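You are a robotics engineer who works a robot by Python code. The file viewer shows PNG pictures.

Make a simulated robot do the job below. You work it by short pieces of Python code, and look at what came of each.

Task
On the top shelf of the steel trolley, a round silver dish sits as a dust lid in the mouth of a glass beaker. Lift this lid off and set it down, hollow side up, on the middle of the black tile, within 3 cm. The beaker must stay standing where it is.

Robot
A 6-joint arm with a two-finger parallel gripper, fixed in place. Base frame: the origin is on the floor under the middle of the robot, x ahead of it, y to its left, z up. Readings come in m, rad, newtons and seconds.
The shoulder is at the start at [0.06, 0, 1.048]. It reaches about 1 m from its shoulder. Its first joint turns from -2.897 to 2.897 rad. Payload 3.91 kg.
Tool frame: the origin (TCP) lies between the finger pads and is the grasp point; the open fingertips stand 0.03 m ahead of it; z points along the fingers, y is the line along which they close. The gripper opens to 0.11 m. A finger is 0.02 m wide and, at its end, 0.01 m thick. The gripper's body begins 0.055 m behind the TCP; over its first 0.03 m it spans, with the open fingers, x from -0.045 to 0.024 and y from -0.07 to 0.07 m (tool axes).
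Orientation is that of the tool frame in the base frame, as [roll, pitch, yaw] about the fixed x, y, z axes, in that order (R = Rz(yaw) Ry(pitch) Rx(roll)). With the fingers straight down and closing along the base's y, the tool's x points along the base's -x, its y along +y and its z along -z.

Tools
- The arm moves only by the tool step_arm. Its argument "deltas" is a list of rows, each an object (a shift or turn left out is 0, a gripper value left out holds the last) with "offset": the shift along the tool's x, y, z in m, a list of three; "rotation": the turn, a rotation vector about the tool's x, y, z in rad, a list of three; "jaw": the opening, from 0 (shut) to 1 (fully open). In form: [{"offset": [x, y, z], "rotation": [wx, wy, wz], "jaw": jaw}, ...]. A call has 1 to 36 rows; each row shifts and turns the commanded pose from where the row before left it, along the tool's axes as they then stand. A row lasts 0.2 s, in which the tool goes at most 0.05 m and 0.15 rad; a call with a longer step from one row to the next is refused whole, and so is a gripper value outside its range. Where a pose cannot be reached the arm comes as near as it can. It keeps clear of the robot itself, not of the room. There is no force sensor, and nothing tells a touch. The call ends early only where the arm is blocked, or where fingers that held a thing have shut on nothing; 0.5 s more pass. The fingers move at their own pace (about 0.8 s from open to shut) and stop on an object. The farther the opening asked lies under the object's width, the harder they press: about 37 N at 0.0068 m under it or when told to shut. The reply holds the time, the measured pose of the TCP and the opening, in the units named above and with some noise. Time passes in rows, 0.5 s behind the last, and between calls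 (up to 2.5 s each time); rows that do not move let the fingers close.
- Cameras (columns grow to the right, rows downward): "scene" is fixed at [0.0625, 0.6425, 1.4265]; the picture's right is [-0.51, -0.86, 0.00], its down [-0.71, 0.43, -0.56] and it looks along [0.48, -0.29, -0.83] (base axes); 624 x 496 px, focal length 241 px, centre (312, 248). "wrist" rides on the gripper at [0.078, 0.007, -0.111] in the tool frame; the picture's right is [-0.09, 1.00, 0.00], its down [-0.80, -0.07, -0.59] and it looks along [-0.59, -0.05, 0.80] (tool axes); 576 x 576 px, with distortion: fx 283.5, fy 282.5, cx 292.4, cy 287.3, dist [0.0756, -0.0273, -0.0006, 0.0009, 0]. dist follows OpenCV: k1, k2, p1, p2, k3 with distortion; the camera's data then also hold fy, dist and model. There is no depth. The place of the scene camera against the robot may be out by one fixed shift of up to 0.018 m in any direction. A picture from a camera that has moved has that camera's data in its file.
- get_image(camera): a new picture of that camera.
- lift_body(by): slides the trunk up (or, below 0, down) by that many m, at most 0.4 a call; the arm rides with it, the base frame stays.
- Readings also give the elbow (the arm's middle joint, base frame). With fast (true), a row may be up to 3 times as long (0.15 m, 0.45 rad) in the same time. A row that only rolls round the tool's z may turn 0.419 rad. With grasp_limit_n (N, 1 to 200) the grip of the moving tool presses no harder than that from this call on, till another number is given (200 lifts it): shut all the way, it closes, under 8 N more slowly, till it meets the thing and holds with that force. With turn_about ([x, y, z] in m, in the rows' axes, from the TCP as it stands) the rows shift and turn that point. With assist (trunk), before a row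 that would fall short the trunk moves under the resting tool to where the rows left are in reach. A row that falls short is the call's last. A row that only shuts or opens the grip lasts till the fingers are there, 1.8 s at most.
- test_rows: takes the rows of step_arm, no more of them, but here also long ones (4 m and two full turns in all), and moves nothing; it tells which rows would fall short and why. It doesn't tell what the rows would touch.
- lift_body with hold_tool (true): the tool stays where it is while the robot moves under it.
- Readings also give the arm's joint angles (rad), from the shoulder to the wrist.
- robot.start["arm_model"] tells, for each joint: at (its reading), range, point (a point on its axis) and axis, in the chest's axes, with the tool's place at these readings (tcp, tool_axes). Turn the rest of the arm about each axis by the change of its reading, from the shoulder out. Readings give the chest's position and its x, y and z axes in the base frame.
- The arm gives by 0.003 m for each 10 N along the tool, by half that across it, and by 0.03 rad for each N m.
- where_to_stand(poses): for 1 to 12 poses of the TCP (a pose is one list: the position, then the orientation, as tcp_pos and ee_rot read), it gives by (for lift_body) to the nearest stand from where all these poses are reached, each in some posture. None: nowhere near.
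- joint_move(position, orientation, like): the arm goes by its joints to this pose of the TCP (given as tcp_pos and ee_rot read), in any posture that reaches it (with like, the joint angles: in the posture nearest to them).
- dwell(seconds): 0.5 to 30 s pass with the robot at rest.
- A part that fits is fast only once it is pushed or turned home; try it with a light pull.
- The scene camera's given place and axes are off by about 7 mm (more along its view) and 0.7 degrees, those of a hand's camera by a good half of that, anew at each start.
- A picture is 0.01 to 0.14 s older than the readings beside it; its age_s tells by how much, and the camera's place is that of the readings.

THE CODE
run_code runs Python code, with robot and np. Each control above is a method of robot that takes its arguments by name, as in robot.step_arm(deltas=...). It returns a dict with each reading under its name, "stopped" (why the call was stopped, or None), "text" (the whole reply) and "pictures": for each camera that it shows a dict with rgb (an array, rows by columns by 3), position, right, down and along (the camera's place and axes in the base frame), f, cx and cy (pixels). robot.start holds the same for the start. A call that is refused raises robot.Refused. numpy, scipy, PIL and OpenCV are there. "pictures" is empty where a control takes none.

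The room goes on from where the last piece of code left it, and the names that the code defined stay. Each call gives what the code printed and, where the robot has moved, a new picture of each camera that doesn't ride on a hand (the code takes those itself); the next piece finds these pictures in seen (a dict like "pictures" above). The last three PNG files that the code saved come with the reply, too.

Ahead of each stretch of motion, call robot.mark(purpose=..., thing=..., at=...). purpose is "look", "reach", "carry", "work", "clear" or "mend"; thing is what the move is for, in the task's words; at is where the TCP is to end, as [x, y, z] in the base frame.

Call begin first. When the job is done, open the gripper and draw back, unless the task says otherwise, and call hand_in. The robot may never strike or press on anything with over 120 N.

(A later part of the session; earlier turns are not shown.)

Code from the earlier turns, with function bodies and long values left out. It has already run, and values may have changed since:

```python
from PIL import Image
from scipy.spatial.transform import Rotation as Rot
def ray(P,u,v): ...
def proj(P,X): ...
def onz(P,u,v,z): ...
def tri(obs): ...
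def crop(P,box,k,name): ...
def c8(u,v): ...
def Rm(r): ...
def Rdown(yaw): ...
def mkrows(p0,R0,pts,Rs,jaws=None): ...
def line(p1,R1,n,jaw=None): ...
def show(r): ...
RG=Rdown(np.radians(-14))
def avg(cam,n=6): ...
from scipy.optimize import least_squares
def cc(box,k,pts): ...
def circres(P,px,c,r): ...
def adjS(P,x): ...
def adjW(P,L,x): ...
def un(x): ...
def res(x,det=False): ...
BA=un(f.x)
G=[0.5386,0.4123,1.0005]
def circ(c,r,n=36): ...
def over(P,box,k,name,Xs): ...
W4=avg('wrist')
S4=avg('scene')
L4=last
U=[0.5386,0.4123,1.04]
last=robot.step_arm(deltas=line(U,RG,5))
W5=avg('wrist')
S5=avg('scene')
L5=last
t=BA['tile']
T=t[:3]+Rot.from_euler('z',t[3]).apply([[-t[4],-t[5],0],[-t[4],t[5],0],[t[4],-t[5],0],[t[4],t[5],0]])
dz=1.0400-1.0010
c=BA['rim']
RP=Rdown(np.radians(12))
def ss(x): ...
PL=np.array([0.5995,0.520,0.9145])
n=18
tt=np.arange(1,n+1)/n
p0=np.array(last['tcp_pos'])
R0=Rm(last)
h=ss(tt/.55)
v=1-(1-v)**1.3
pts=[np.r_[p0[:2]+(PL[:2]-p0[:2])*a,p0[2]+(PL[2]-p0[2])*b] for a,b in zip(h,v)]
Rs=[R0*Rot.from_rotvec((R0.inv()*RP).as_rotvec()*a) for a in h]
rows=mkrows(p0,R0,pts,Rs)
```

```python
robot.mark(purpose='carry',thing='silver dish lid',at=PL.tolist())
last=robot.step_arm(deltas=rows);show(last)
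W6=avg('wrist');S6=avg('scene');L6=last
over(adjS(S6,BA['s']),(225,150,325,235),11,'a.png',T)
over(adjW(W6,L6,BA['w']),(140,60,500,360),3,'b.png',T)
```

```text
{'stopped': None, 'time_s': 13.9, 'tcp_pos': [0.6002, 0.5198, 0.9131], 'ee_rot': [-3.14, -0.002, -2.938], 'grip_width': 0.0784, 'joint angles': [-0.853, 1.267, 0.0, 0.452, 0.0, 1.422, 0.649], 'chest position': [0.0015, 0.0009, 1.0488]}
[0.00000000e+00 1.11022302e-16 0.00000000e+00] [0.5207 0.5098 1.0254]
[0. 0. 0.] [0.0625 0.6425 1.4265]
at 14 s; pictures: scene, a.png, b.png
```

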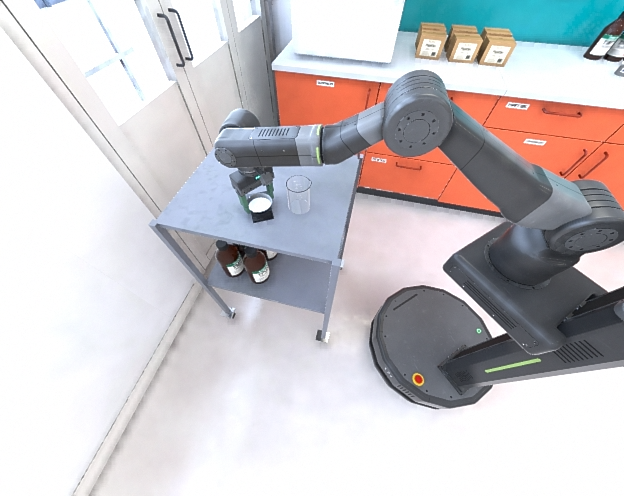

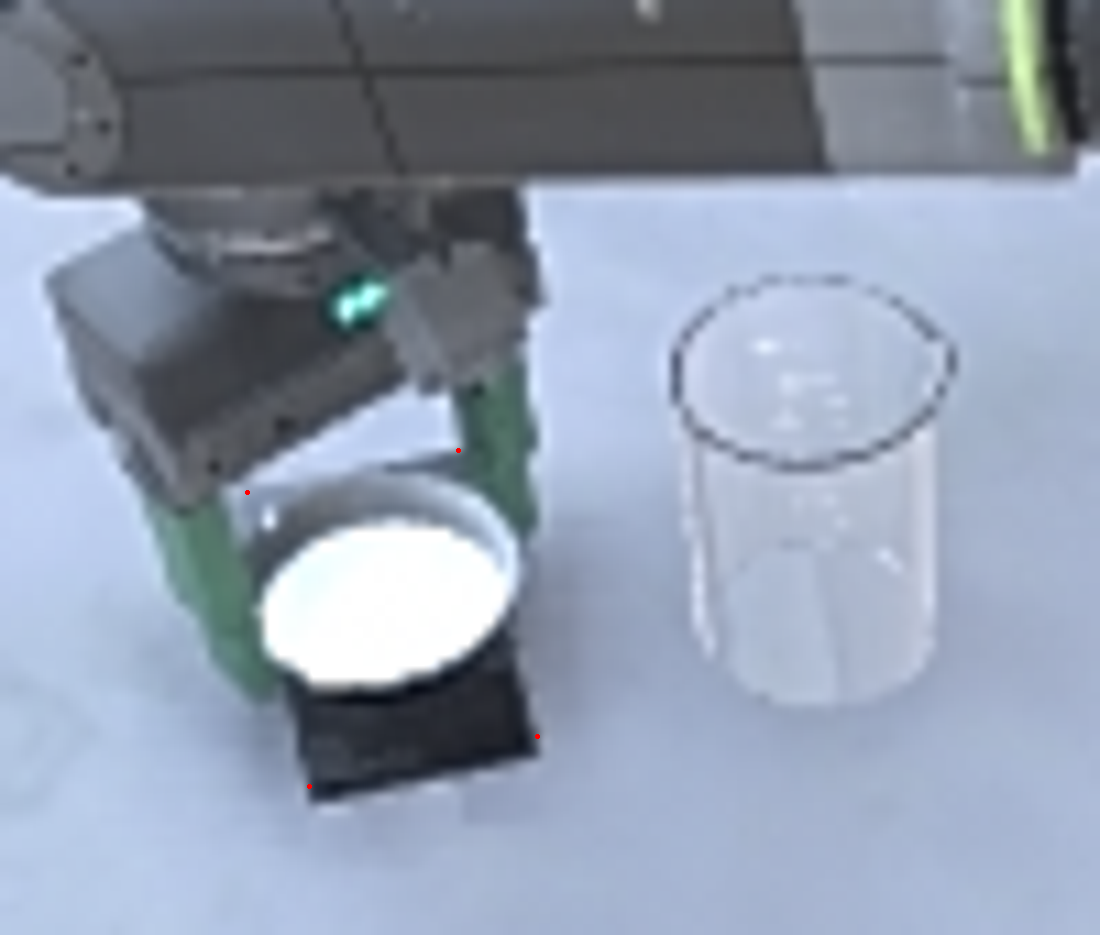

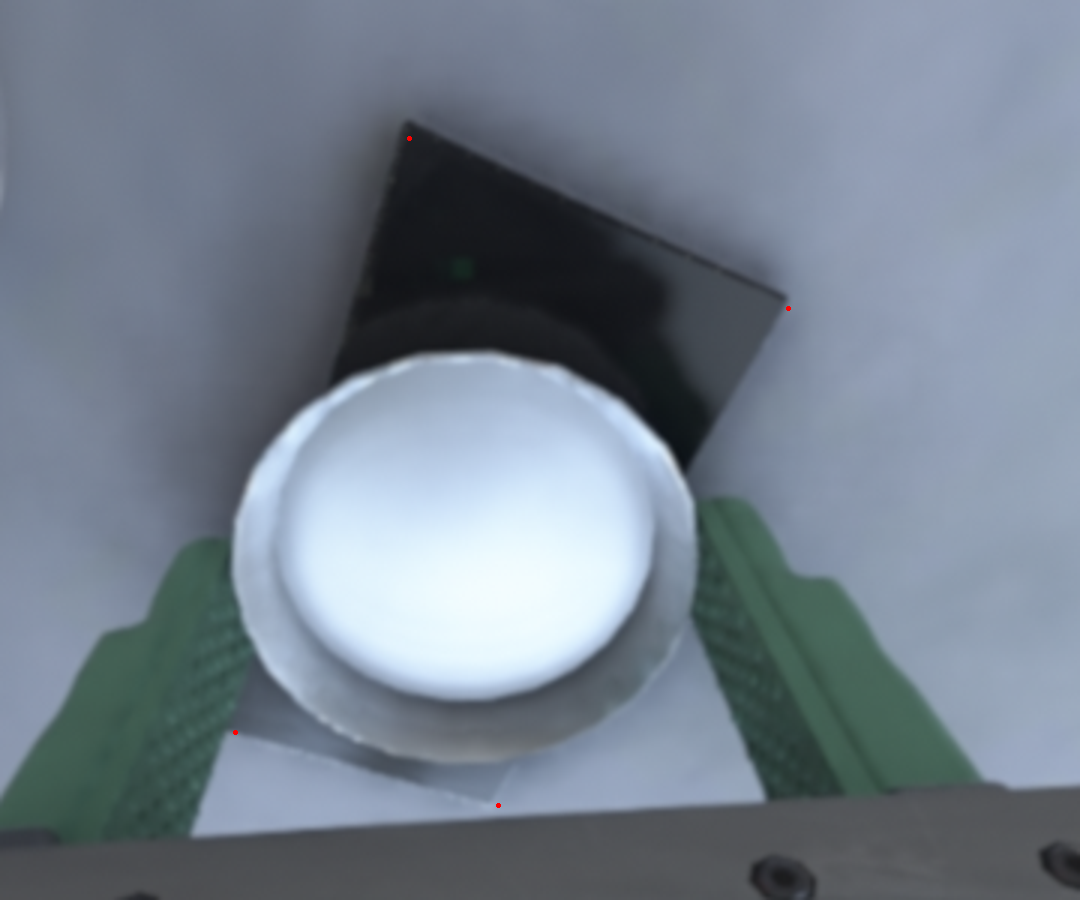

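```python
A6=adjW(W6,L6,BA['w'])
rim6=cc((140,60),3,[(231,560),(245,480),(310,405),(400,357),(475,350),(560,365),(640,420),(690,495),(696,560),(680,645),(610,715),(520,757),(440,762),(340,735),(270,675),(238,610)])
f=least_squares(lambda x:circres(A6,rim6,x[:3],.0405),[.6,.52,.893],x_scale=.001,diff_step=1e-4);print(f.x,np.std(f.fun));c6=f.x
for hh in (.012,.014,.016,.018,.02):
    px=(proj(A6,circ(c6-[0,0,2*hh],.0405,360))+.5-[140,60])*3;print(hh,px[px[:,1].argmin()])
tl=cc((140,60),3,[(407,126),(788,299),(236,731),(494,803)])
f=least_squares(lambda x:(proj(A6,T+x)-tl).ravel(),np.zeros(3));print(f.x,f.fun)
a=W6['rgb'][90:240,220:420].astype(float);Image.fromarray(np.clip((a-10)*4,0,255).astype(np.uint8)).resize((1200,900),Image.BICUBIC).save('a.png')
```

```text
[0.59784726 0.51953688 0.89368932] 0.6492867005268598
0.012 [463.43961808 308.72773788]
0.014 [463.35407553 302.84362535]
0.016 [463.27218352 297.20411983]
0.018 [463.19371205 291.79425985]
0.02 [463.1184502  286.60028301]
[-0.00130315 -0.00051427  0.00027611] [-0.2642728   0.25255602  0.29017554  0.30552828 -1.06801343 -0.67228744
  1.16410284 -0.18834702]
at 14 s; pictures: a.png
```

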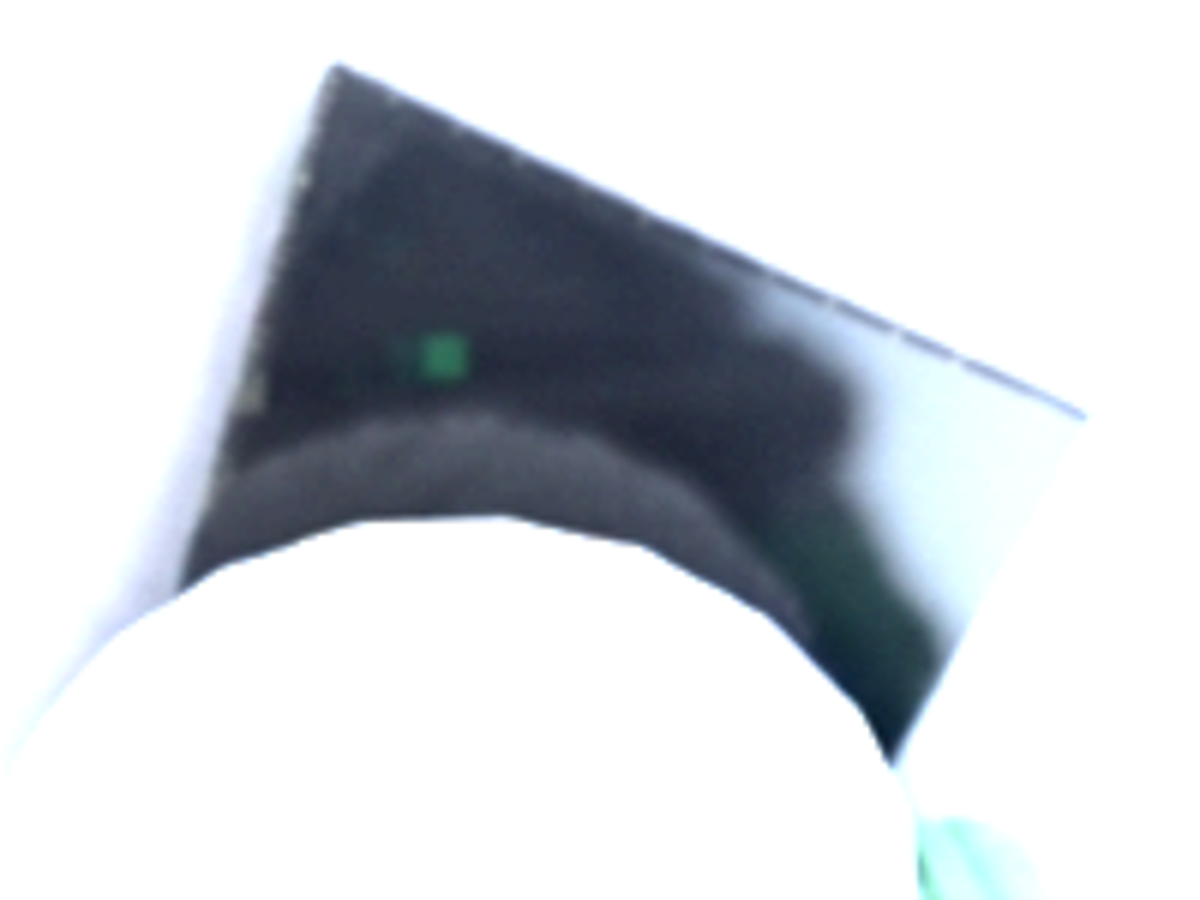

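```python
E=[0.59,0.515,1.05]
robot.mark(purpose='clear',thing='silver dish lid',at=E)
last=robot.step_arm(deltas=[{'jaw':1.0}]+line(E,RP,7,jaw=1.0));show(last)
W7=avg('wrist');S7=avg('scene');L7=last
A7=adjW(W7,L7,BA['w'])
Xs=np.r_[T,circ([t[0],t[1],t[2]+.0155],.0405),circ([c[0],c[1],BA['ba'][0]],BA['ba'][1])]
over(adjS(S7,BA['s']),(225,150,325,235),11,'a.png',Xs)
over(A7,(110,60,430,320),4,'b.png',Xs)
```

```text
{'stopped': None, 'time_s': 16.4, 'tcp_pos': [0.5903, 0.5172, 1.0505], 'ee_rot': [3.14, 0.004, -2.928], 'grip_width': 0.1099, 'joint angles': [-0.859, 1.138, 0.0, 0.337, 0.002, 1.66, 0.646], 'chest position': [0.0017, 0.0011, 1.0487]}
[0. 0. 0.] [0.5108 0.5044 1.162 ]
[0. 0. 0.] [0.0625 0.6425 1.4265]
at 16 s; pictures: scene, a.png, b.png
```

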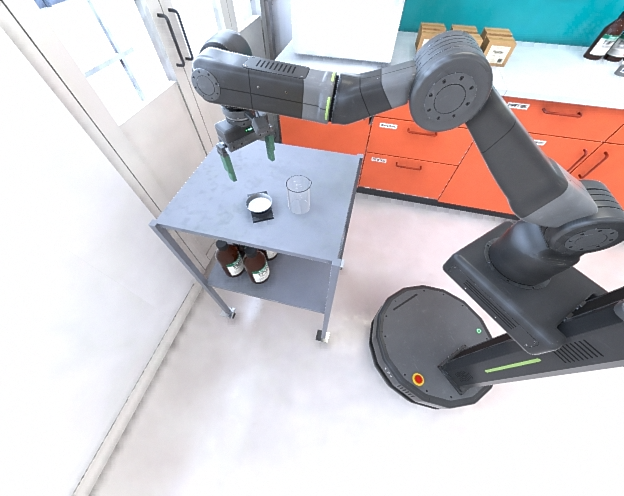

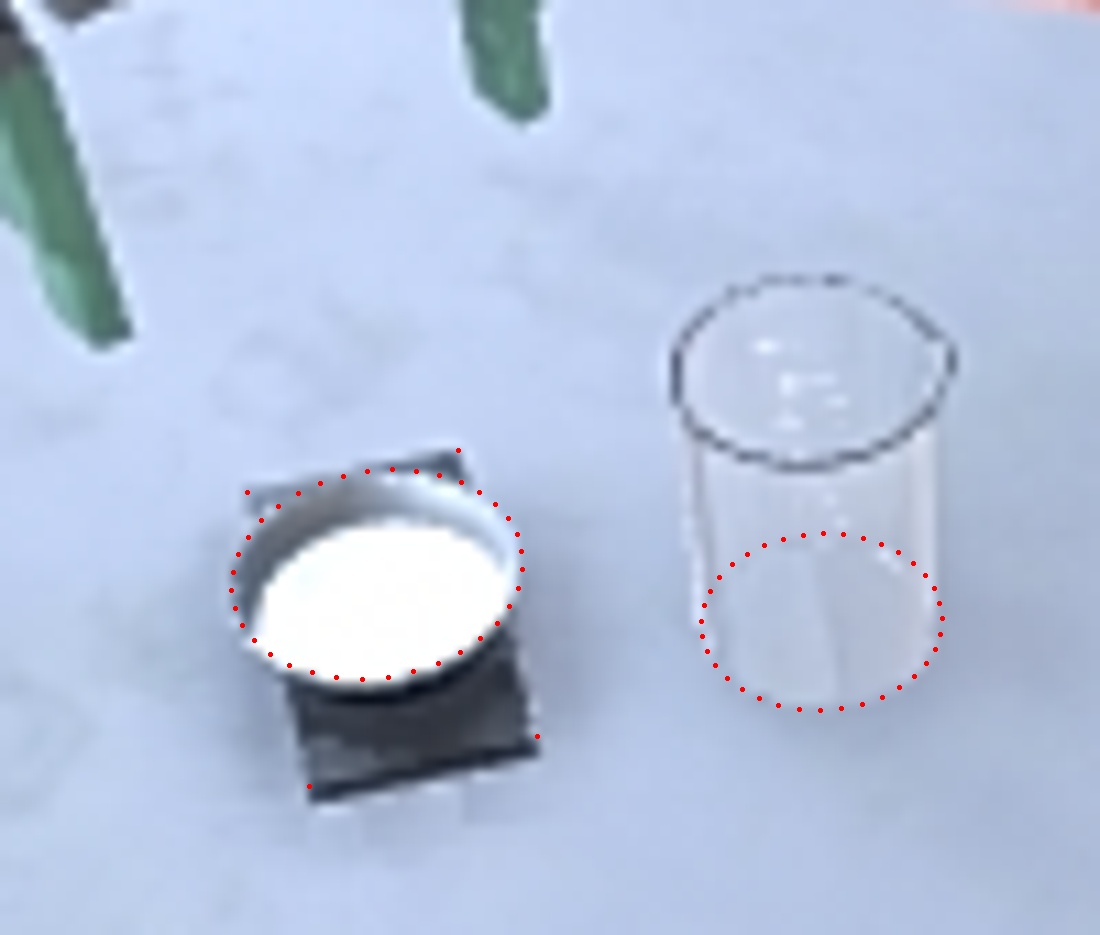

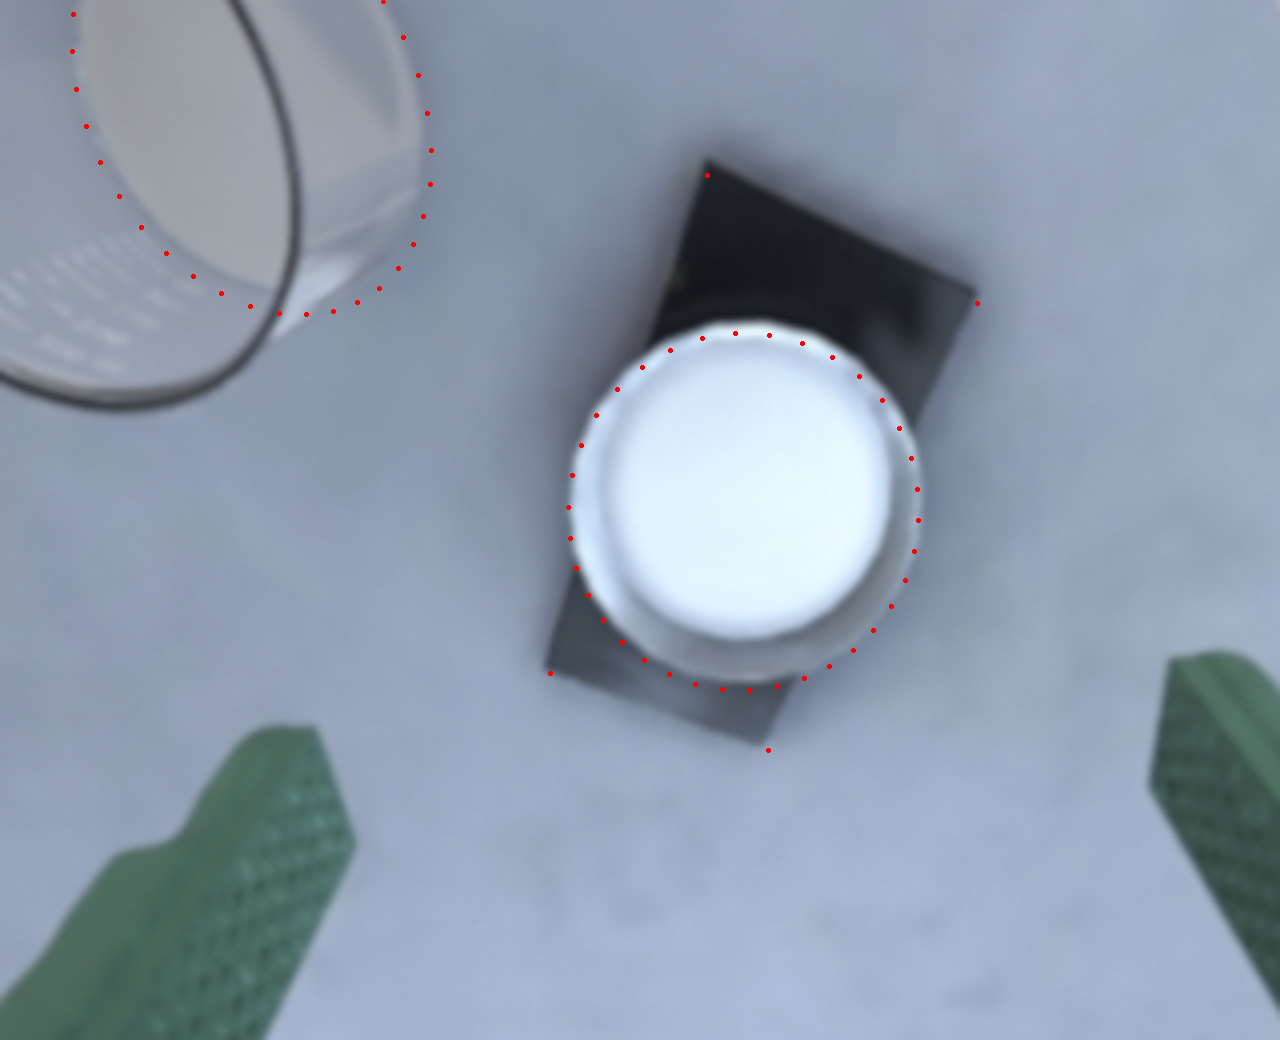

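Request:
hand_in()

```text
Handed in.
```

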